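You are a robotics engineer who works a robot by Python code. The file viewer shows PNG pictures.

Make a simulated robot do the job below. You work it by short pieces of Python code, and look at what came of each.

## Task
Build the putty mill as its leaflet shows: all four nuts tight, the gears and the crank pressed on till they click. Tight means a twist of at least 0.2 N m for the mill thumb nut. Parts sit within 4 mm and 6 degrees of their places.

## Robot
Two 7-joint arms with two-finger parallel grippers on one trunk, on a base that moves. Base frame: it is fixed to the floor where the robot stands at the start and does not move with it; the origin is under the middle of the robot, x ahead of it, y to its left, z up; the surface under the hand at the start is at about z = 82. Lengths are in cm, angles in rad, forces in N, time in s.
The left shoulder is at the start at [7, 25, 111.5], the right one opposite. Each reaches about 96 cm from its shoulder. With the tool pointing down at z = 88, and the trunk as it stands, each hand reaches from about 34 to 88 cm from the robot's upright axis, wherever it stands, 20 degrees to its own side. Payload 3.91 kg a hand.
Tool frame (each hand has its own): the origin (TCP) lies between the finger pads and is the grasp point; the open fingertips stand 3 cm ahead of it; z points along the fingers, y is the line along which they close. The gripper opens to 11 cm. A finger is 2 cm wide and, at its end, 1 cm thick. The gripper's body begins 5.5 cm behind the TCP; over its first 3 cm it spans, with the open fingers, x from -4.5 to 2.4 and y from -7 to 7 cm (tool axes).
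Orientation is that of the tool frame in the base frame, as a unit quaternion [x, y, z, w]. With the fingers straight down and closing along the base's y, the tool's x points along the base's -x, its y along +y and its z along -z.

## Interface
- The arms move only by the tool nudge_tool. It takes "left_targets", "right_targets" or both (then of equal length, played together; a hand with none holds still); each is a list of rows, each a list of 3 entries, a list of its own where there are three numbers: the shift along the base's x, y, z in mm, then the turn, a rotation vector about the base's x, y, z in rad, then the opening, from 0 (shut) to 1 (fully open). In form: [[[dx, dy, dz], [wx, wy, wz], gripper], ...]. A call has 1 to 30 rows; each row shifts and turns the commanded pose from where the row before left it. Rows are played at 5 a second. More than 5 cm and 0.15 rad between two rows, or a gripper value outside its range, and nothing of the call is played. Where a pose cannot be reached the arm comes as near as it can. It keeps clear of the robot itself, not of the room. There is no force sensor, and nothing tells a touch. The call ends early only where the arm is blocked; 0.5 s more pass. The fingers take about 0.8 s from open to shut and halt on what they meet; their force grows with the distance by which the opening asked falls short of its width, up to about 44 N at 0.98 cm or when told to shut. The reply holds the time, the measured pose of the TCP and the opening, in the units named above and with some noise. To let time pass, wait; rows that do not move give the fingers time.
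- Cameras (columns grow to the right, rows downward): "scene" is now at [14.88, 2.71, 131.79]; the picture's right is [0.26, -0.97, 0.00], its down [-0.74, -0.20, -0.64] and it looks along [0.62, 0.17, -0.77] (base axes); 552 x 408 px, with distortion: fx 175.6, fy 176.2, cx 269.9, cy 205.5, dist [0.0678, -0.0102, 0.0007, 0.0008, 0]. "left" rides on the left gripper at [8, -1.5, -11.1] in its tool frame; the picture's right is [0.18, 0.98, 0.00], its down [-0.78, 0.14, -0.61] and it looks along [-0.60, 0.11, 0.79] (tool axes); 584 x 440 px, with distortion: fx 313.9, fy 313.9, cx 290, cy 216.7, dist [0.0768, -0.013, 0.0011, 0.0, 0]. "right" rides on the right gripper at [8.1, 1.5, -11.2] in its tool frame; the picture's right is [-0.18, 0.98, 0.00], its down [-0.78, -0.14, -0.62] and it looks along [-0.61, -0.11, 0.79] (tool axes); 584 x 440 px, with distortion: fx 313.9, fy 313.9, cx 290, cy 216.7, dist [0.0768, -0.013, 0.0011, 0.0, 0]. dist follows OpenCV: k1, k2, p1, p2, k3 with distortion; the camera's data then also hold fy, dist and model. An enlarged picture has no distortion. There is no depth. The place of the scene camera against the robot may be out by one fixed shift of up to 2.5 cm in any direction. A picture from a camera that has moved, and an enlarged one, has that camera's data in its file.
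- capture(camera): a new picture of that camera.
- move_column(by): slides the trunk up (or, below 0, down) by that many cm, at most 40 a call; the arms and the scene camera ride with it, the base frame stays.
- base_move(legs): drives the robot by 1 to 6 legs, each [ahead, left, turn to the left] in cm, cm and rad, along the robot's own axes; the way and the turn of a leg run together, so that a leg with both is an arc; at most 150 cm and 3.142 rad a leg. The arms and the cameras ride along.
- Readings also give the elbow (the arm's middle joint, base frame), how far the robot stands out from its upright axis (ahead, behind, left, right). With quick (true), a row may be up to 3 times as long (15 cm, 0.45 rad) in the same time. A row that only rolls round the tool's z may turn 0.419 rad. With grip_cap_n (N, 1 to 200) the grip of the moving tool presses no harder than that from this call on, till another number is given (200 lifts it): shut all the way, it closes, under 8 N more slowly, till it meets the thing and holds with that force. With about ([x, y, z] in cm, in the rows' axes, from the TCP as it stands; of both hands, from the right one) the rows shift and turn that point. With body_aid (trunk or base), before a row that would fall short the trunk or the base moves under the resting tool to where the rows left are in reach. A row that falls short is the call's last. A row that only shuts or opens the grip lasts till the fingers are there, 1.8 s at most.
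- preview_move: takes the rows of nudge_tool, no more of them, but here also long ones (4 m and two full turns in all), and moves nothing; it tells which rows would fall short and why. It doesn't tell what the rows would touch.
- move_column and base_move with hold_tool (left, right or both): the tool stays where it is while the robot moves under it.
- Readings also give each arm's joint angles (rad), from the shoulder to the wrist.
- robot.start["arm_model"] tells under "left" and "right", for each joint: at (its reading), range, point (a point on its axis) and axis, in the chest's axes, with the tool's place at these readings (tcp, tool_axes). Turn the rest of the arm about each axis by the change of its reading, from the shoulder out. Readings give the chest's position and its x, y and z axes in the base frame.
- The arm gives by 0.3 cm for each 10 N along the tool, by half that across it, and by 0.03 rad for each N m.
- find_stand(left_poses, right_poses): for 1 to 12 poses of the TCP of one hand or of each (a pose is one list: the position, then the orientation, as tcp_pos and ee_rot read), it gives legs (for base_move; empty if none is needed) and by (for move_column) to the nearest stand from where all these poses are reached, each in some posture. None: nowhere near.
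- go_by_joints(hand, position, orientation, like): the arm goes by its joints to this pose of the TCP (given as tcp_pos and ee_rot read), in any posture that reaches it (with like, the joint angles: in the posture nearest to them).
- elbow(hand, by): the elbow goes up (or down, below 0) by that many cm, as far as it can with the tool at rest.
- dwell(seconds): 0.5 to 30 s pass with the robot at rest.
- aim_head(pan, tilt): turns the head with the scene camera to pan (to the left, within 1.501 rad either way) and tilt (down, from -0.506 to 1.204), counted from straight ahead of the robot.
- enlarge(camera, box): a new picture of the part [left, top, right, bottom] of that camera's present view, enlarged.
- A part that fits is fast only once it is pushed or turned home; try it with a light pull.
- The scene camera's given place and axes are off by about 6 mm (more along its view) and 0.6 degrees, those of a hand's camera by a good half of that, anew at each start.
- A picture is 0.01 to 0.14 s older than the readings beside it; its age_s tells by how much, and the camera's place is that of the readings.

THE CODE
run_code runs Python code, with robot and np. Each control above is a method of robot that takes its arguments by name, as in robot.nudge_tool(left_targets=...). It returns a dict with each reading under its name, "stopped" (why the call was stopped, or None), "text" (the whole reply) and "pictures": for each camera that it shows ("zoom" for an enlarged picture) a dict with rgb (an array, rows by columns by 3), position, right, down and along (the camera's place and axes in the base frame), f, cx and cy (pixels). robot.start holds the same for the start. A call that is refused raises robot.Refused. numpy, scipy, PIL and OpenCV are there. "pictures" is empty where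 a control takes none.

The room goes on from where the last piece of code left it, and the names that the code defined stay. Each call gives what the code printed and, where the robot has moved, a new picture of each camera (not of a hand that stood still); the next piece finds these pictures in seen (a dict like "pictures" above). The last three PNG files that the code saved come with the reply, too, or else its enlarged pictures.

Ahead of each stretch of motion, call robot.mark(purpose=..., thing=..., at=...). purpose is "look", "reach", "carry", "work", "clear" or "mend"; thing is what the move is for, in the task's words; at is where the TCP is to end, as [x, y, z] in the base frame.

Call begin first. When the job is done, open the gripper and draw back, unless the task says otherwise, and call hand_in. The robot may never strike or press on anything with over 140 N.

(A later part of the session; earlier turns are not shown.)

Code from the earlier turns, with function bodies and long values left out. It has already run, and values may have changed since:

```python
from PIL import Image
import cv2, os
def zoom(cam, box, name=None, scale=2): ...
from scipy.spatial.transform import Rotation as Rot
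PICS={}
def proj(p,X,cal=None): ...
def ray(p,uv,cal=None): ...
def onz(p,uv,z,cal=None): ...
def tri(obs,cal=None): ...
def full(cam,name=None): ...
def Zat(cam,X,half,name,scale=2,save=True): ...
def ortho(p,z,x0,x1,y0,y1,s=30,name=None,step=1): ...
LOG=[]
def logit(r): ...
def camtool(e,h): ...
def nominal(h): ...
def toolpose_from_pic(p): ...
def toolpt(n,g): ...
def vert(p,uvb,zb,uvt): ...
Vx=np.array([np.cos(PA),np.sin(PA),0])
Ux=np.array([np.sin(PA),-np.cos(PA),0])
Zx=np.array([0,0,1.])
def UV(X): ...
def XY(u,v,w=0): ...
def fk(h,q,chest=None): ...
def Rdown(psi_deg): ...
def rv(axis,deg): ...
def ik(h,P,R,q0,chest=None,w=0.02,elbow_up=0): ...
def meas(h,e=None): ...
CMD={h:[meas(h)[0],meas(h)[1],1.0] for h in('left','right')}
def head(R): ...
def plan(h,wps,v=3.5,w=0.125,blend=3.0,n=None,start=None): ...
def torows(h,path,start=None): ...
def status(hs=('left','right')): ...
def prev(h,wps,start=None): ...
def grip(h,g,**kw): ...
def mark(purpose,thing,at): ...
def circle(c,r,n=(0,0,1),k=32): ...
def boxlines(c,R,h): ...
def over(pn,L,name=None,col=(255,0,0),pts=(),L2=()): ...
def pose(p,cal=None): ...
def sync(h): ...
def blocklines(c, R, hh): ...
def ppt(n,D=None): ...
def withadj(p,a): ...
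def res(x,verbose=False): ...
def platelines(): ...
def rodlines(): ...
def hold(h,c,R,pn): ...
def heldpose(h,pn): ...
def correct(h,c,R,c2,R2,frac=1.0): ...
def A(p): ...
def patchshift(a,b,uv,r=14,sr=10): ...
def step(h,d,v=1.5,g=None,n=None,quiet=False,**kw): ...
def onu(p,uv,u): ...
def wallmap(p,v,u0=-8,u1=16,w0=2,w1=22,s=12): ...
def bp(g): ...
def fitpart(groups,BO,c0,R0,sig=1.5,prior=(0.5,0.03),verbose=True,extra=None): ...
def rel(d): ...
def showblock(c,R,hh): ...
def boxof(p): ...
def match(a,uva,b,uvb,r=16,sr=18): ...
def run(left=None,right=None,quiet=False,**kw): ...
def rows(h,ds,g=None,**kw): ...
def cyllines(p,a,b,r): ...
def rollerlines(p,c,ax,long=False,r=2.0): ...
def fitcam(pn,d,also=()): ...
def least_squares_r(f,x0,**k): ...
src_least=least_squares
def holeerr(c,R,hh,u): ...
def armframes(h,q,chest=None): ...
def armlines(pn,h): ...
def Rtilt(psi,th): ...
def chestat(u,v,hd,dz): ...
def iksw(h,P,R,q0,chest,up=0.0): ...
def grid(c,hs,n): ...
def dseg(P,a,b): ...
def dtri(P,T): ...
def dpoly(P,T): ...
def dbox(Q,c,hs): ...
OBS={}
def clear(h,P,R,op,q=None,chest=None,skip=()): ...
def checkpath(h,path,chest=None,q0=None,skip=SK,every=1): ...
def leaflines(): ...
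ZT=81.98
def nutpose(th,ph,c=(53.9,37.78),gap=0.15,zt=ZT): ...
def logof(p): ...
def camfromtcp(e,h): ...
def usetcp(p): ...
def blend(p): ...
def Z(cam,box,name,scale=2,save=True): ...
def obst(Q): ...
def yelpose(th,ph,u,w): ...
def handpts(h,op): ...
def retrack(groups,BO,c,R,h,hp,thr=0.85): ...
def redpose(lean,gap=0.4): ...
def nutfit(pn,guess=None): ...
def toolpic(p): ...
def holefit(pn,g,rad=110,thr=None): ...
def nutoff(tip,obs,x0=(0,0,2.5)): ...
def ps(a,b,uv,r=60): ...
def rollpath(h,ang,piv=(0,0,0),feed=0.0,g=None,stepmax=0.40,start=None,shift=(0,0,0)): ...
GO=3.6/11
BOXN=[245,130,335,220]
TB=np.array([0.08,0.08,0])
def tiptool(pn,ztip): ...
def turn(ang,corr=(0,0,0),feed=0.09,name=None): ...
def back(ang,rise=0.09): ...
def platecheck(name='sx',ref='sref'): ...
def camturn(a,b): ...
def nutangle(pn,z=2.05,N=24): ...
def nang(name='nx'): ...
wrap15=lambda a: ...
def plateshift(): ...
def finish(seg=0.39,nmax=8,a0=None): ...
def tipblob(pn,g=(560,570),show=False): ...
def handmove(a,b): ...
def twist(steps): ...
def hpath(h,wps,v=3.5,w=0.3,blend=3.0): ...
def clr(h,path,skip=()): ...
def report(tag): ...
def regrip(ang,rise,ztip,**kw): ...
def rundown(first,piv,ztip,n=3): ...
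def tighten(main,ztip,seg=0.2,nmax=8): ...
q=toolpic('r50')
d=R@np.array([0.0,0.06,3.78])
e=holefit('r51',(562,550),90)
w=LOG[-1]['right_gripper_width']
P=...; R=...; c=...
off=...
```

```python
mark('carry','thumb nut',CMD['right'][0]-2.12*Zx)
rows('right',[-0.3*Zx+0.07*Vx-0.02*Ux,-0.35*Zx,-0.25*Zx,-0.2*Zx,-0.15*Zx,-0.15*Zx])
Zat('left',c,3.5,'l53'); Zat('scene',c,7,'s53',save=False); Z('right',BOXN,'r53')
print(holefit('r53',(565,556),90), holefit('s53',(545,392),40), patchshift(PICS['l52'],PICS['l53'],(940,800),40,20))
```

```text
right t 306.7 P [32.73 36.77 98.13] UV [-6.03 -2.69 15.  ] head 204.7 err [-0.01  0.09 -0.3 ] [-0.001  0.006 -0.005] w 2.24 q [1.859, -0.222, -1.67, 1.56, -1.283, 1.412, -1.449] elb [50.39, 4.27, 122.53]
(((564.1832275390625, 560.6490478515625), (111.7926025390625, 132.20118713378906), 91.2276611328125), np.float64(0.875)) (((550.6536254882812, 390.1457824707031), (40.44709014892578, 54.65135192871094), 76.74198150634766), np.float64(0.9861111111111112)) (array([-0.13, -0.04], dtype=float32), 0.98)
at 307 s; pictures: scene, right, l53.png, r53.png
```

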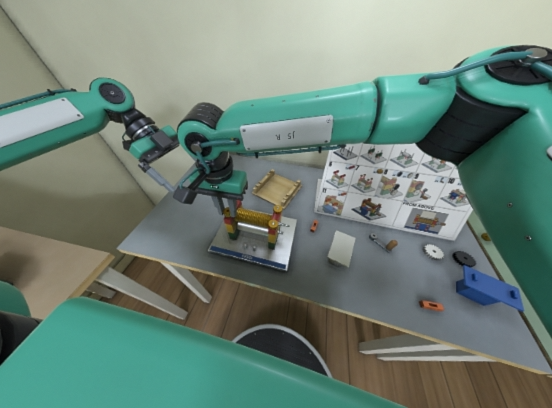

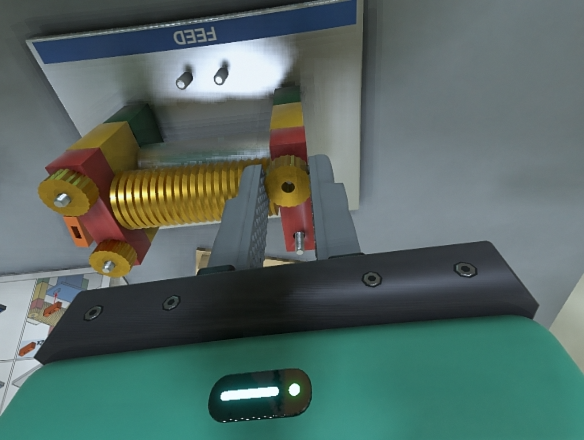

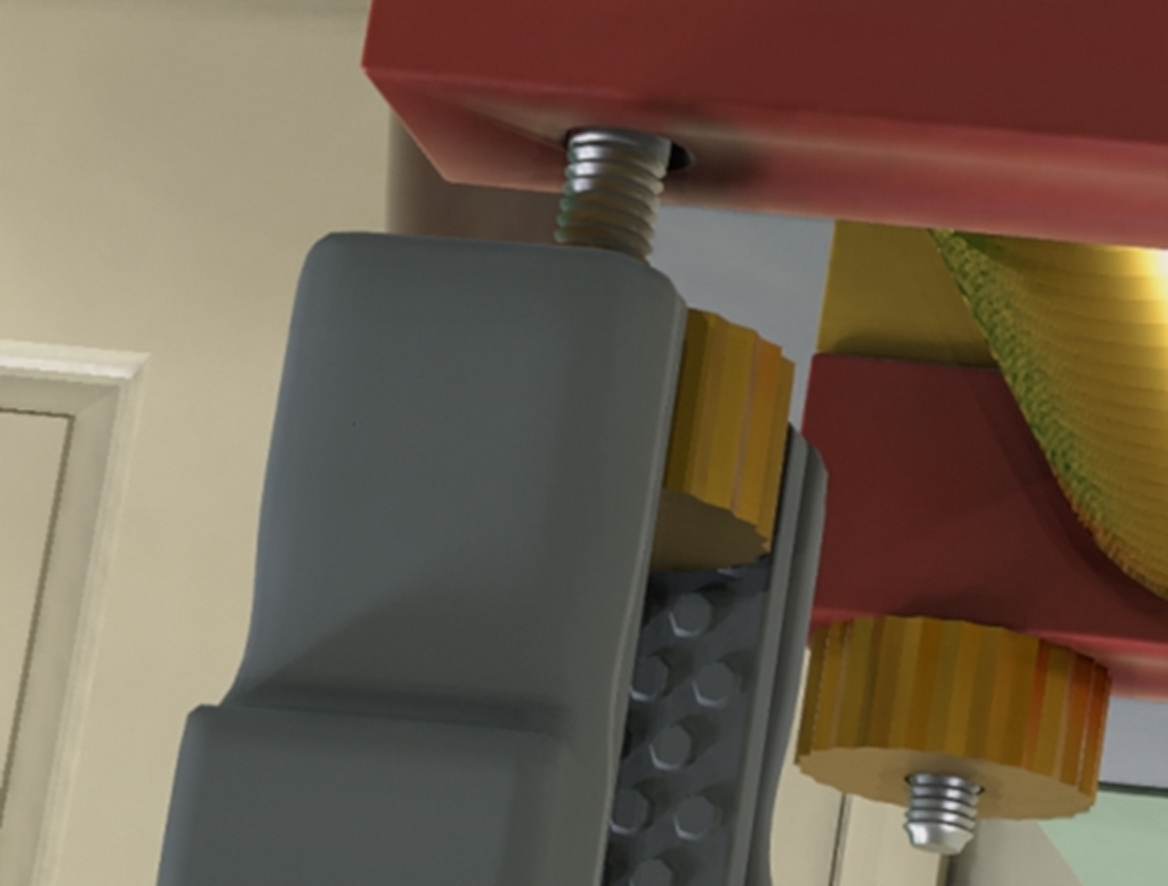

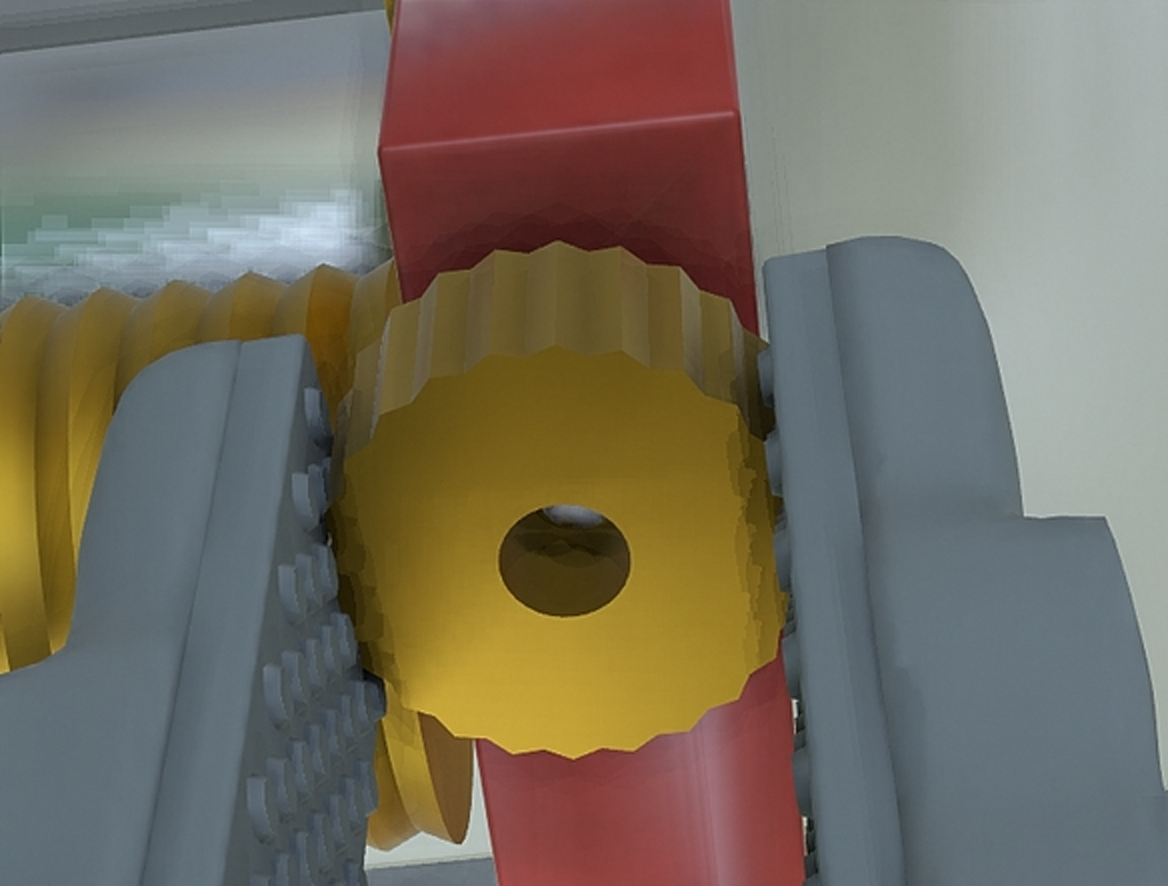

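```python
mark('carry','thumb nut',CMD['right'][0]-0.76*Zx)
rows('right',[-0.26*Zx,-0.25*Zx,-0.15*Zx,-0.1*Zx])
Z('right',BOXN,'r54'); Zat('left',c,3.5,'l54'); print(tipblob('r54'),nang())
```

```text
right t 307.6 P [32.69 36.8  97.38] UV [-6.08 -2.71 14.25] head 204.6 err [-0.05  0.12 -0.29] [ 0.001  0.004 -0.007] w 2.27 q [1.85, -0.223, -1.679, 1.564, -1.295, 1.401, -1.443] elb [50.24, 3.99, 122.05]
(np.float64(14.352179329317513), np.int32(499), np.int32(501), np.int32(133), np.int32(112), array([565.3074, 556.6652])) -6.846926051812301
at 308 s; pictures: scene, right, r54.png, l54.png
```

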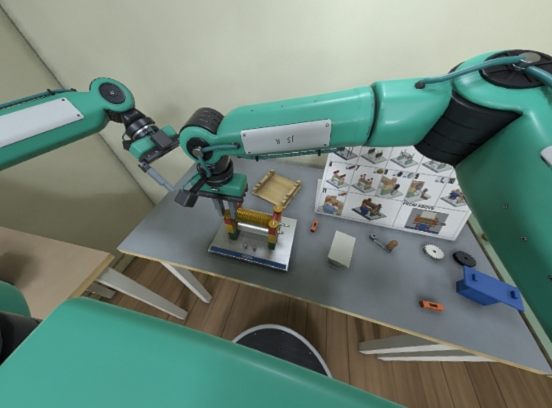

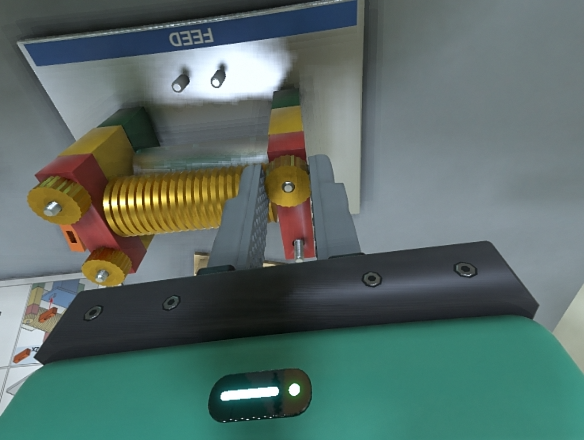

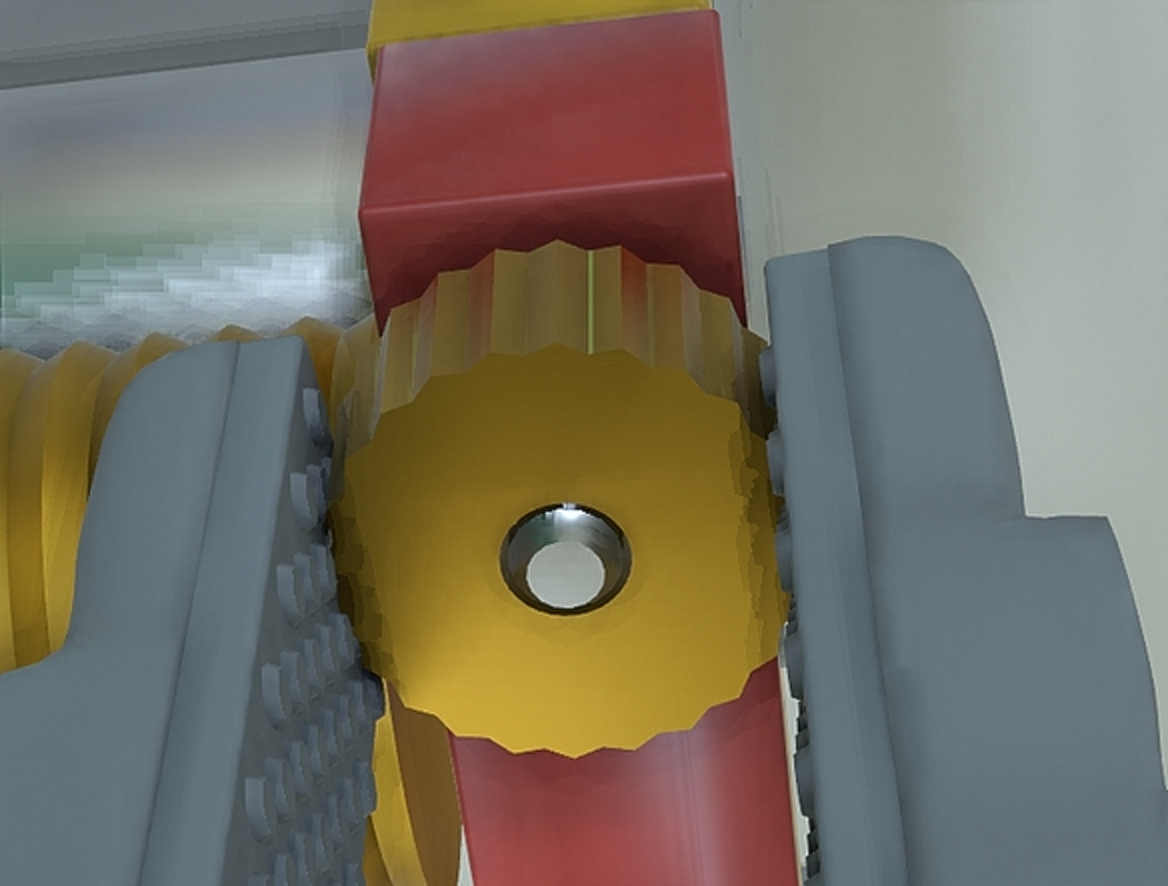

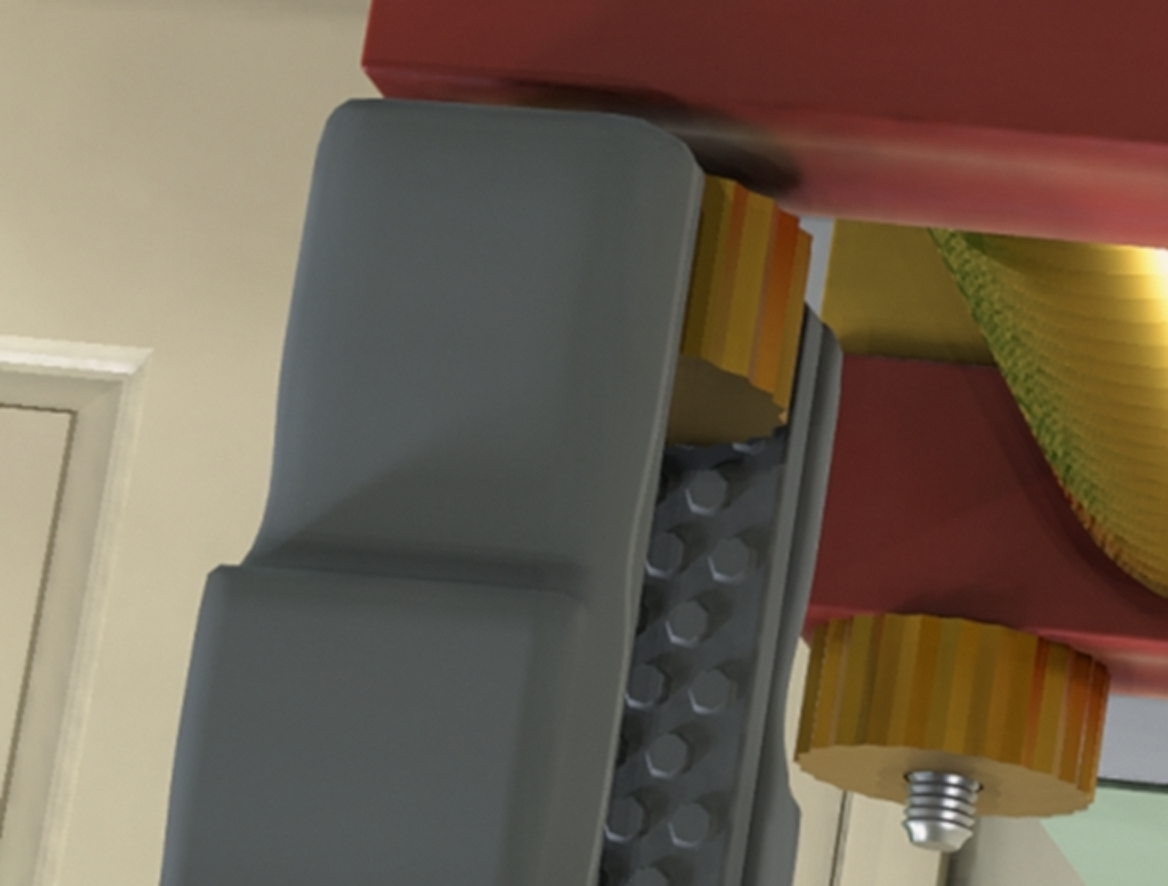

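```python
Zat('scene',XY(0,0,3),16,'sref',save=False)
def plateshift():
    Z('scene',PICS['sref']['box'],'sx',save=False)
    return np.array([patchshift(PICS['sref'],PICS['sx'],proj(PICS['sref'],X),30,25)[0] for X in [XY(0,-7.8,0),XY(7,-4,2)]])
mark('work','thumb nut',CMD['right'][0])
tot=rundown(4.3,(0.02,0,0),1.86)
print(tot)
if tot>20: print(tighten(4.35,1.62,seg=0.15))
status(['right'])
Z('right',BOXN,'r55'); Zat('left',c,3.5,'l55')
```

```text
start tooth -6.9 w 2.27 err -0.007 j7 -1.44 blob [499, 501, 133, 113] plate [[0.0, -0.0], [0.0, -0.0]]
stroke 1 tooth -7.5 w 2.28 err -0.010 j7 2.67 blob [498, 502, 132, 115] plate [[-1.0, -2.0], [-0.0, -3.0]]
  offset [-0.1  -0.01]
  grip tooth -7.2 w 2.25 err -0.001 j7 -2.62 blob [497, 511, 135, 113] plate [[-3.0, -2.0], [-2.0, -2.0]]
stroke 2 tooth -7.5 w 2.25 err -0.008 j7 2.68 blob [497, 510, 135, 124] plate [[-2.0, -4.0], [-2.0, -5.0]]
  offset [-0.03 -0.  ]
  grip tooth -7.4 w 2.26 err -0.005 j7 -2.61 blob [496, 500, 135, 122] plate [[-2.0, 2.0], [-3.0, 3.0]]
stroke 3 tooth 7.2 w 2.26 err -0.006 j7 2.69 blob [496, 499, 135, 135] plate [[-3.0, -3.0], [-3.0, -3.0]]
  offset [-0.04 -0.07]
  grip tooth 7.4 w 2.26 err -0.002 j7 -2.61 blob [493, 509, 136, 133] plate [[-2.0, 1.0], [-2.0, 0.0]]
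stroke 4 tooth 7.2 w 2.25 err -0.006 j7 2.71 blob [496, 512, 135, 145] plate [[-3.0, -3.0], [-2.0, -4.0]]
20.793361431346412
Traceback (most recent call last):
  File "code140", line 9, in <module>
    if tot>20: print(tighten(4.35,1.62,seg=0.15))
                     ~~~~~~~^^^^^^^^^^^^^^^^^^^^
  File "code133", line 3, in tighten
    regrip(STK,0.02,ztip,grip_cap_n=35); a0,w0,s0,b=report('  grip'); tot=0
    ~~~~~~^^^^^^^^^^^^^^^^^^^^^^^^^^^^^
  File "code132", line 9, in regrip
    Z('right',BOXN,'na',save=False); t=tiptool('na',ztip); c_=t[0][:2]; print('  offset',c_.round(2))
                                                              ~^^^
TypeError: 'NoneType' object is not subscriptable
at 340 s; pictures: scene, right, 1243_zoom.png, 1244_zoom.png, 1249_zoom.png
```

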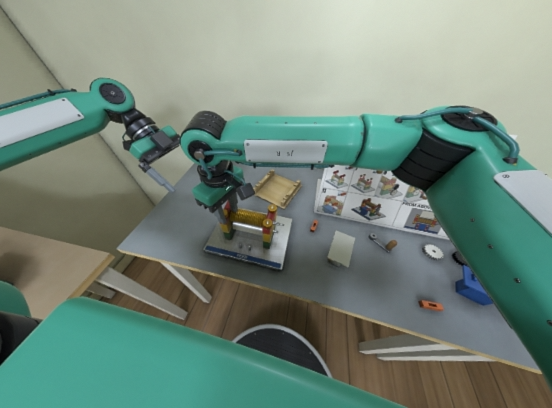

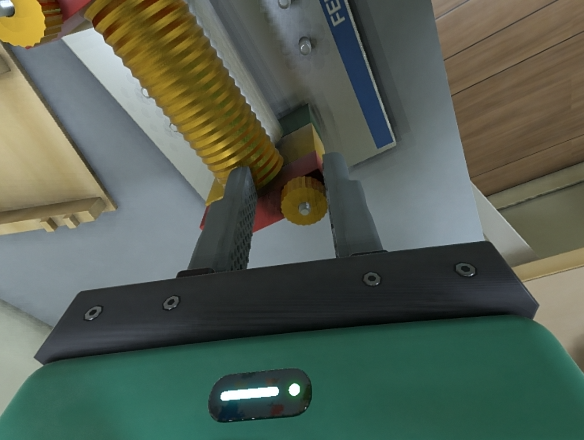

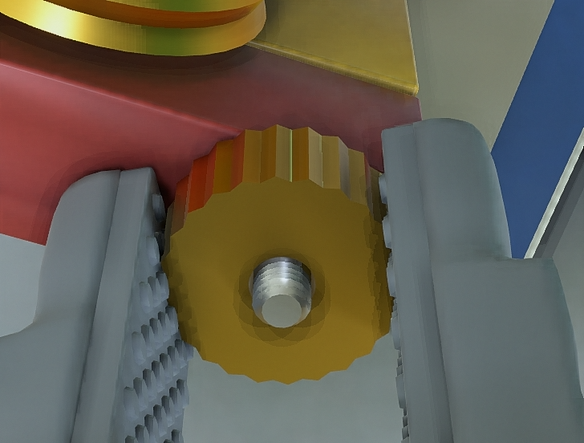

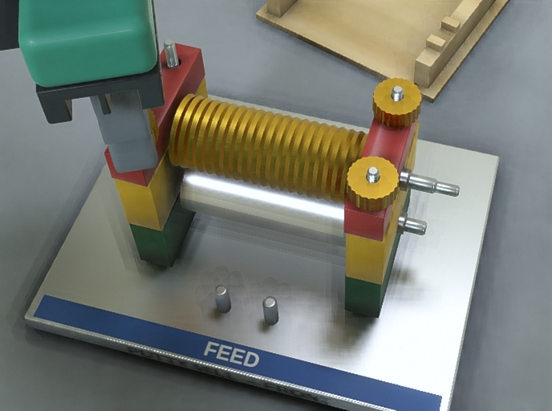

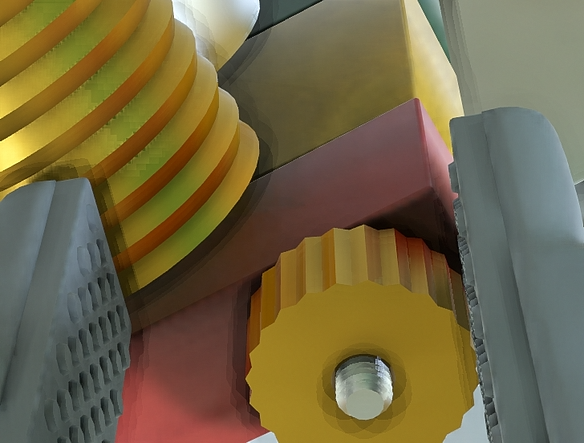

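```python
status()
for e in LOG[-12:]: print(e['t'],UV(e['right_tcp_pos']),UV(e['cmd']['right'][0]),round(head(meas('right',e)[1]),1),e['right_gripper_width'],e['stopped'])
Zat('left',c,6,'l56'); Zat('scene',XY(0,0,3),18,'s56'); p=full('right','r56f'); Image.fromarray(cv2.resize(p['rgb'],None,fx=2,fy=2,interpolation=cv2.INTER_CUBIC)).save('a.png')
```

```text
left t 340.3 P [ 33.65  54.41 100.37] UV [-22.1    4.66  17.24] head 99.8 err [0.11 0.15 0.24] [-0.007 -0.    -0.004] w 10.93 q [1.553, 1.412, -1.463, 1.852, 2.274, -1.489, -1.335] elb [-5.35, 66.42, 111.94]
right t 340.3 P [32.91 36.8  96.92] UV [-5.99 -2.51 13.79] head 273.5 err [ 0.19  0.04 -0.54] [-0.002  0.004 -0.002] w 3.64 q [1.693, -0.22, -1.56, 1.559, -1.452, 1.552, -2.616] elb [51.5, 4.51, 116.46]
307.6 [-6.08 -2.71 14.25] [-5.94 -2.71 14.54] 204.6 2.27 None
310.6 [-6.11 -2.66 14.26] [-5.96 -2.74 14.48] 318.1 2.28 None
314.4 [-6.02 -2.83 14.  ] [-5.96 -2.74 14.51] 273.6 3.63 None
315.8 [-6.  -2.8 14.2] [-6.03 -2.7  14.51] 273.6 2.25 None
319.2 [-6.09 -2.69 13.81] [-6.03 -2.7  14.42] 318.2 2.25 None
323.1 [-6.09 -2.72 13.84] [-6.03 -2.7  14.45] 273.4 3.55 None
324.3 [-6.12 -2.69 13.86] [-6.03 -2.7  14.45] 273.3 2.26 None
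327.7 [-6.1  -2.69 13.76] [-6.03 -2.7  14.36] 318.3 2.26 None
331.8 [-6.13 -2.8  13.89] [-6.03 -2.7  14.39] 273.6 3.55 None
333.1 [-6.24 -2.67 13.79] [-6.03 -2.7  14.39] 273.5 2.26 None
336.5 [-5.99 -2.53 13.8 ] [-6.03 -2.7  14.31] 318.3 2.25 None
340.3 [-5.99 -2.51 13.79] [-6.03 -2.7  14.33] 273.5 3.64 None
at 340 s; pictures: l56.png, s56.png, a.png
```

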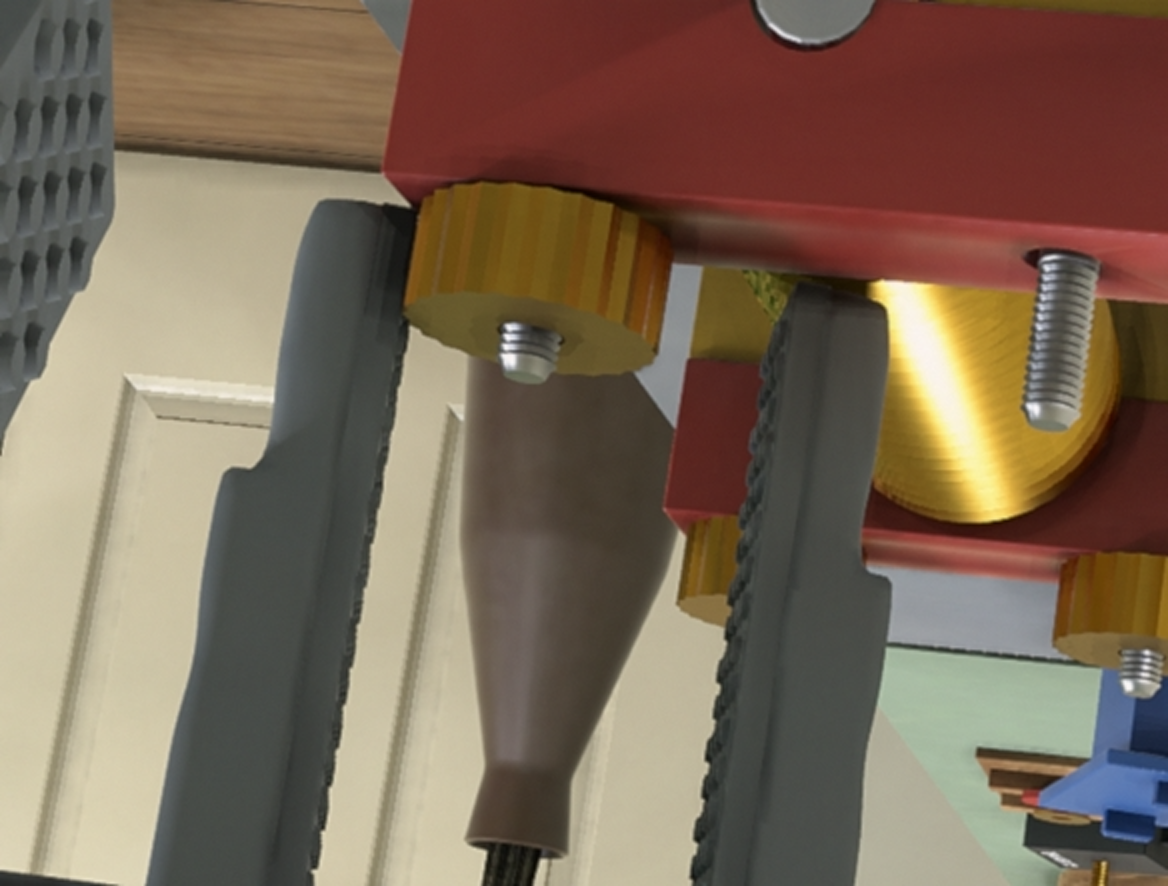

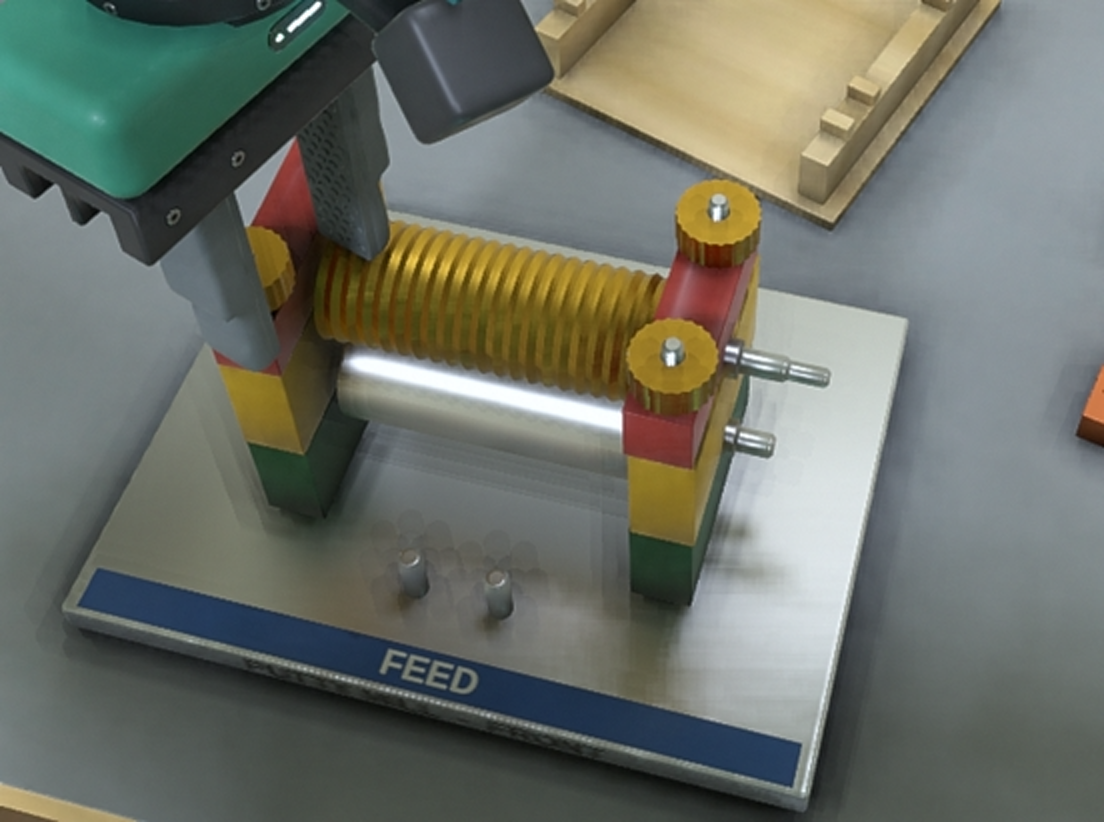

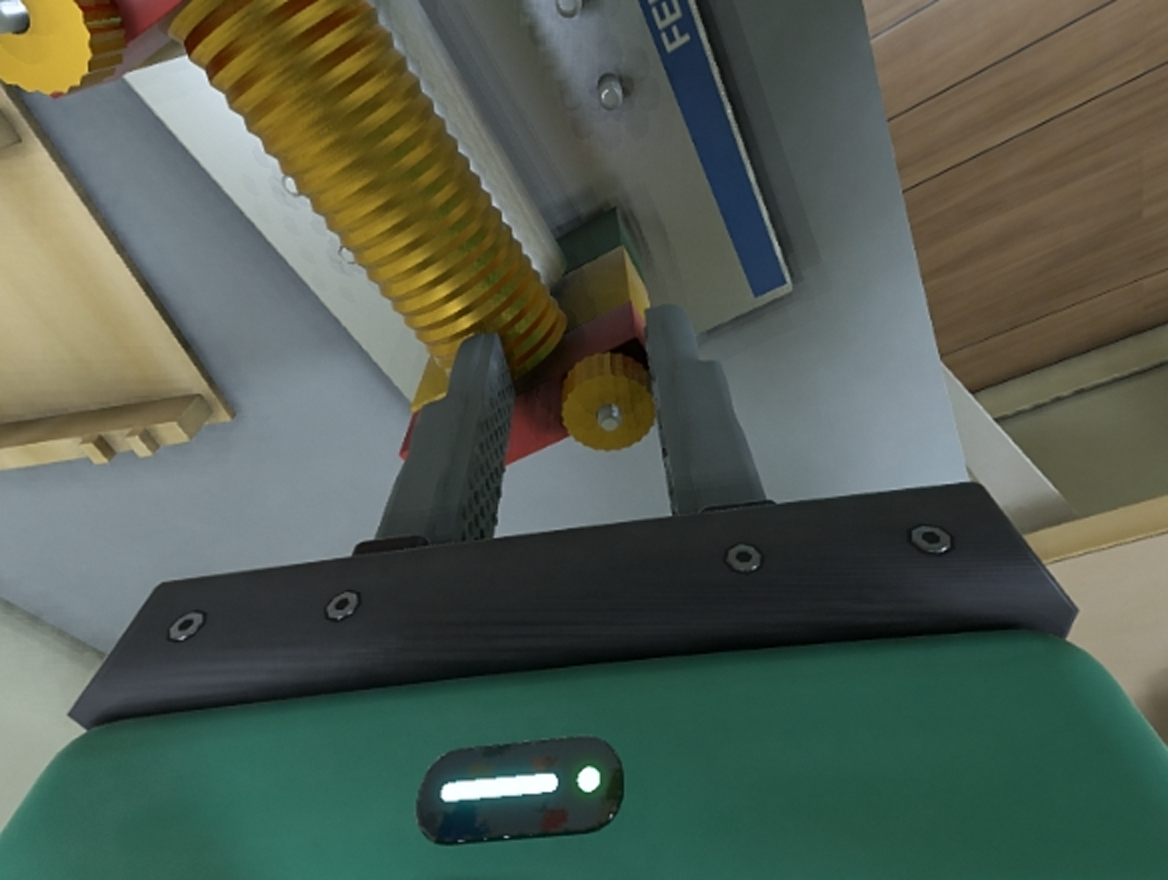

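```python
Z('scene',PICS['sref']['box'],'sx',save=False); a,b=PICS['sref'],PICS['sx']
def big(a,b,uv,r=26,sr=90):
    u,v=int(round(uv[0])),int(round(uv[1])); ga,gb=[np.pad(cv2.cvtColor(p['rgb'],cv2.COLOR_RGB2GRAY).astype(np.float32),150,mode='edge') for p in(a,b)]; u+=150; v+=150
    M=cv2.matchTemplate(gb[v-r-sr:v+r+sr+1,u-r-sr:u+r+sr+1],ga[v-r:v+r+1,u-r:u+r+1],cv2.TM_CCOEFF_NORMED); _,mx,_,(x,y)=cv2.minMaxLoc(M); dx=dy=0
    if 0<x<2*sr and 0<y<2*sr:
        dx=.5*(M[y,x-1]-M[y,x+1])/(M[y,x-1]-2*M[y,x]+M[y,x+1]); dy=.5*(M[y-1,x]-M[y+1,x])/(M[y-1,x]-2*M[y,x]+M[y+1,x])
    return np.array([x-sr+dx,y-sr+dy]),mx
A(a)
pts=[(6.2,-2.6,12),(6.2,2.6,12),(0,-7.8,0),(-11.9,-8.9,0),(11.9,8.9,0),(10,0,8.25),(8.5,0,3.85),(-7.2,-4,3.85),(5.2,-4,3.85),(7.2,-4,8.3)]
st=[big(a,b,uv) for uv in[(870,190),(540,40),(880,70)]]; print(st); j=np.mean([s[0] for s in st if s[1]>0.9],0)
M_=[(p,)+big(a,b,proj(a,XY(*p))) for p in pts]
for m in M_: print(m[0],m[1].round(1),round(m[2],2))
def mv(p,d):
    c_,s_=np.cos(d[2]),np.sin(d[2]); return XY(d[0]+c_*p[0]-s_*p[1],d[1]+s_*p[0]+c_*p[1],p[2])
good=[m for m in M_ if m[2]>0.85]
s=src_least(lambda d:np.concatenate([proj(a,mv(m[0],d))-proj(a,XY(*m[0]))-(m[1]-j) for m in good]),np.zeros(3),loss='soft_l1'); print(s.x,np.degrees(s.x[2]),s.fun.round(1))
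MD=s.x.copy()
q=toolpic('na'); print(onz(q,(727,805),1.62)-TB)
```

```text
[(array([-2.6646,  0.3172], dtype=float32), 0.9331268668174744), (array([90, 44]), 0.515289843082428), (array([-2.8511,  0.5017], dtype=float32), 0.9711856245994568)]
(6.2, -2.6, 12) [-63.  -9.] 0.95
(6.2, 2.6, 12) [-60.3  -7.5] 0.88
(0, -7.8, 0) [-53.2  -7.9] 0.98
(-11.9, -8.9, 0) [-51.2  -4.7] 0.92
(11.9, 8.9, 0) [-49.9  -7.9] 1.0
(10, 0, 8.25) [-59.4 -11.8] 0.98
(8.5, 0, 3.85) [-54.3  -9.1] 0.98
(-7.2, -4, 3.85) [-51.8  -3.1] 0.97
(5.2, -4, 3.85) [-54.9  -8.4] 0.99
(7.2, -4, 8.3) [-52.4  -7.9] 0.71
[-1.4539 -0.1378  0.007 ] 0.401508988095039 [ 0.7 -0.3  0.5 -0.9  0.3  0.5 -0.8  0.4 -0.  -0.3  0.8  2.1 -0.3  0.2 -1.6 -2.3 -0.4 -0.2]
[-1.3707  0.6128  1.62  ]
at 340 s; pictures: 1256_zoom.png
```

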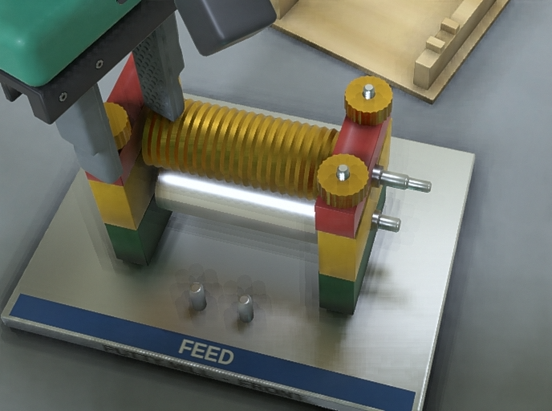

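```python
P,R,g=CMD['right']; d=R@np.array([-1.30,0.61,0])
mark('mend','thumb nut',P+d+0.45*Zx)
rows('right',[0.3*Zx,0.15*Zx+0.25*d,0.45*d,0.3*d])
MU=lambda u,v,w: mv((u,v,w),MD)
c=MU(-6.2,-2.6,12.0)
Z('right',BOXN,'r57'); Zat('left',c,4,'l57'); print(tiptool('r57',1.9))
```

```text
right t 341.4 P [32.04 38.12 97.3 ] UV [-7.54 -2.83 14.17] head 273.2 err [ 0.02  0.1  -0.61] [-0.003 -0.    -0.007] w 3.64 q [1.7, -0.258, -1.555, 1.515, -1.445, 1.56, -2.618] elb [50.39, 5.92, 116.74]
(array([0.0257, 0.0445, 1.9   ]), np.float64(0.7871214182041779), (np.float64(36.74985994666822), np.int32(500), np.int32(467), np.int32(132), np.int32(136), array([565.3889, 533.6474])))
at 341 s; pictures: scene, right, r57.png, l57.png
```

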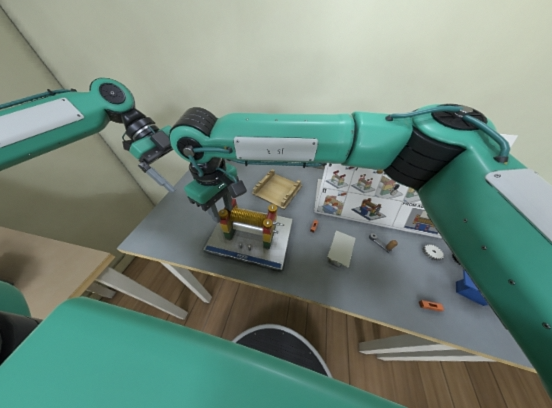

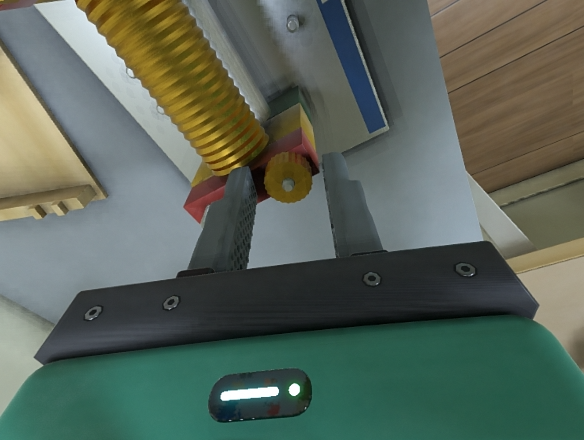

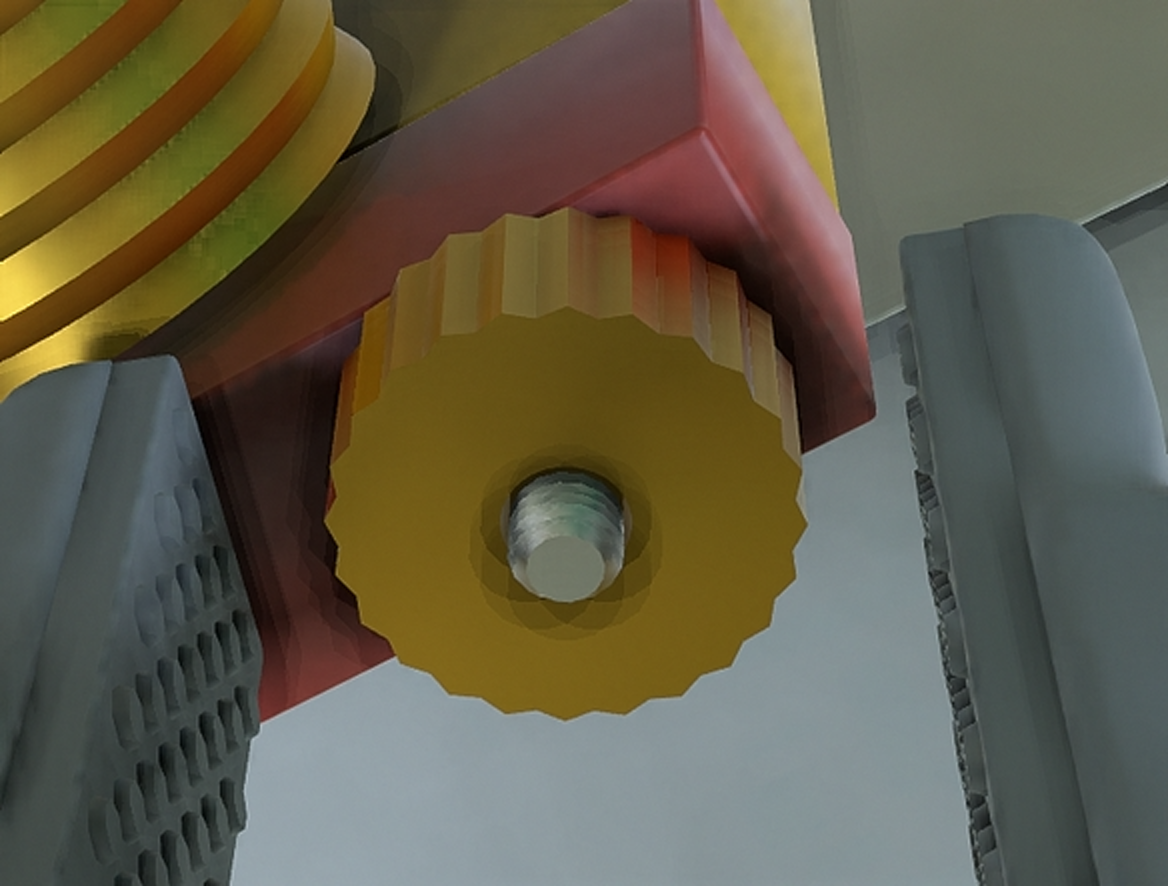

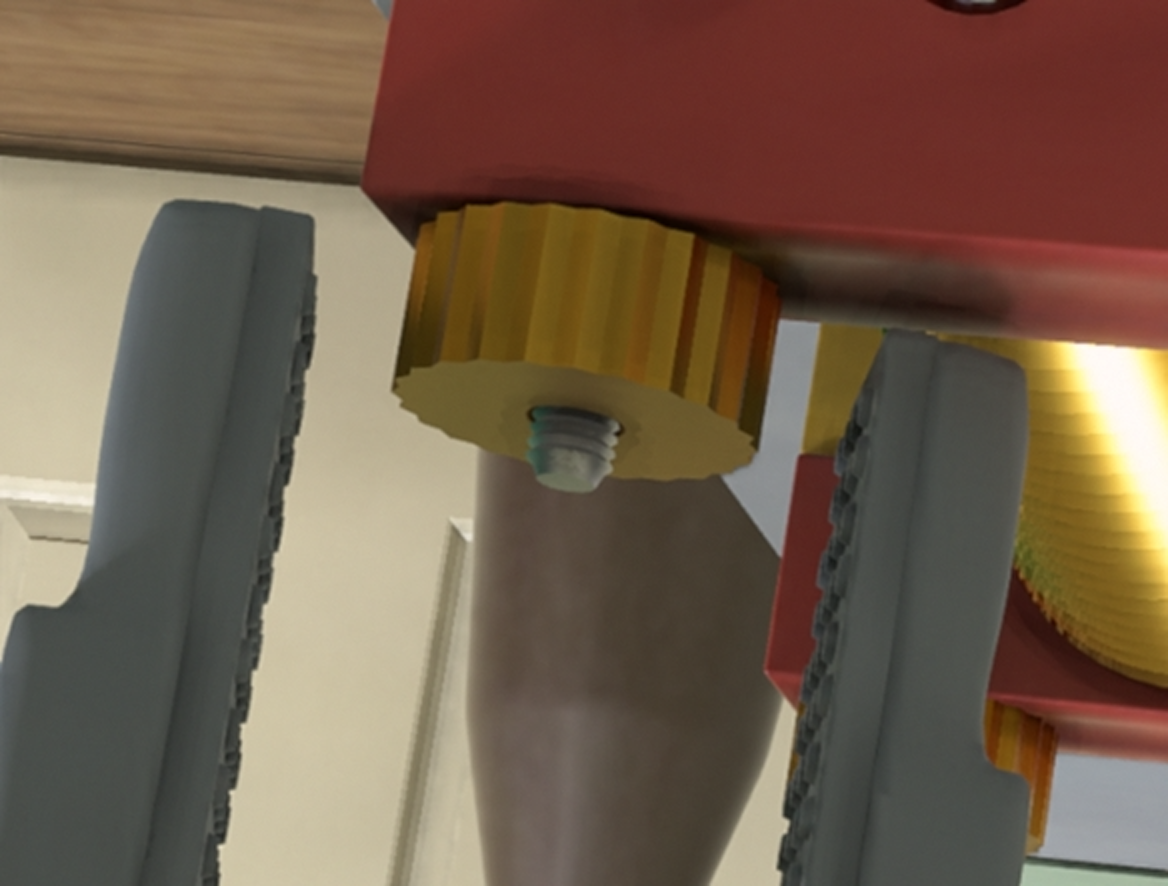

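```python
def torows(h,path,start=None):
    P,R,g=start or CMD[h]; P=np.array(P,float); rows=[]
    for p,r,g in path:
        d=np.round((p-P)*10,1); w=np.round(Rot.from_matrix(r@R.T).as_rotvec(),3)
        rows.append([[float(x) for x in d],[float(x) for x in w],float(np.clip(g,0,1))]); P=P+d/10; R=Rot.from_rotvec(w).as_matrix()@R
    return rows
CMD['right'][0]=CMD['right'][0]+np.array([0.03,0.08,-0.56])
Zat('scene',XY(-1.4,0,3),16,'sref',save=False)
def plateshift():
    Z('scene',PICS['sref']['box'],'sx',save=False)
    return np.array([patchshift(PICS['sref'],PICS['sx'],proj(PICS['sref'],X),30,25)[0] for X in [MU(0,-7.8,0),MU(7,-4,2)]])
def lastturn(main,seg=0.2,nmax=10):
    a0,w0,s0,b=report('  grip'); tot=0
    for i in range(nmax+1):
        s=main if i==0 else seg
        if LOG[-1]['right_joint angles'][6]+s>2.9: print('end of range'); return False
        run(right=rollpath('right',s,feed=0.016*s,stepmax=0.4 if i==0 else 0.2)[(0 if i==0 else -1):],quiet=True); tot+=s
        a,w,sh,b=report('turned %.2f'%tot); P,R=meas('right'); e=Rot.from_matrix(R@CMD['right'][1].T).as_rotvec()[2]
        if np.abs(sh-s0).max()>12: print('plate moves'); return False
        if w-w0>0.06 or (wrap15(a-a0)<-1.8 and e>0.007): return True
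        if i==0: a0=a; w0=w
    return False
mark('work','thumb nut',CMD['right'][0])
grip('right',0.0,grip_cap_n=35)
print(lastturn(4.4)); status(['right'])
Z('right',BOXN,'r58'); Zat('left',c,4,'l58')
```

```text
right t 342.2 P [32.03 38.11 97.32] UV [-7.54 -2.85 14.19] head 273.2 err [-0.02  0.01 -0.03] [-0.004  0.001 -0.008] w 2.26 q [1.702, -0.258, -1.555, 1.513, -1.445, 1.562, -2.618] elb [50.39, 5.92, 116.74]
  grip tooth -5.6 w 2.26 err -0.008 j7 -2.62 blob [498, 469, 132, 135] plate [[-0.0, -0.0], [0.0, -1.0]]
turned 4.40 tooth -6.6 w 2.25 err -0.014 j7 1.69 blob [504, 469, 121, 148] plate [[-2.0, -5.0], [-0.0, -10.0]]
turned 4.60 tooth -6.5 w 2.25 err -0.007 j7 1.87 blob [502, 468, 123, 147] plate [[-2.0, -5.0], [0.0, -11.0]]
turned 4.80 tooth -6.4 w 2.25 err -0.004 j7 2.05 blob [497, 467, 135, 148] plate [[-2.0, -5.0], [-0.0, -10.0]]
turned 5.00 tooth -6.9 w 2.25 err -0.008 j7 2.24 blob [498, 468, 132, 147] plate [[-0.0, -6.0], [2.0, -11.0]]
turned 5.20 tooth -7.0 w 2.25 err 0.001 j7 2.42 blob [498, 468, 132, 147] plate [[-1.0, -6.0], [1.0, -8.0]]
turned 5.40 tooth -6.9 w 2.25 err -0.002 j7 2.60 blob [498, 467, 132, 148] plate [[-1.0, -5.0], [-0.0, -7.0]]
turned 5.60 tooth -7.3 w 2.25 err -0.003 j7 2.78 blob [498, 467, 132, 148] plate [[-2.0, -6.0], [-0.0, -8.0]]
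end of range
False
right t 348.3 P [31.99 38.11 97.15] UV [-7.55 -2.88 14.02] head 312.6 err [-0.06  0.01 -0.11] [-0.001  0.003 -0.003] w 2.25 q [2.173, -0.34, -1.948, 1.513, -0.892, 1.105, 2.78] elb [42.88, 5.74, 131.93]
at 348 s; pictures: scene, right, r58.png, l58.png
```

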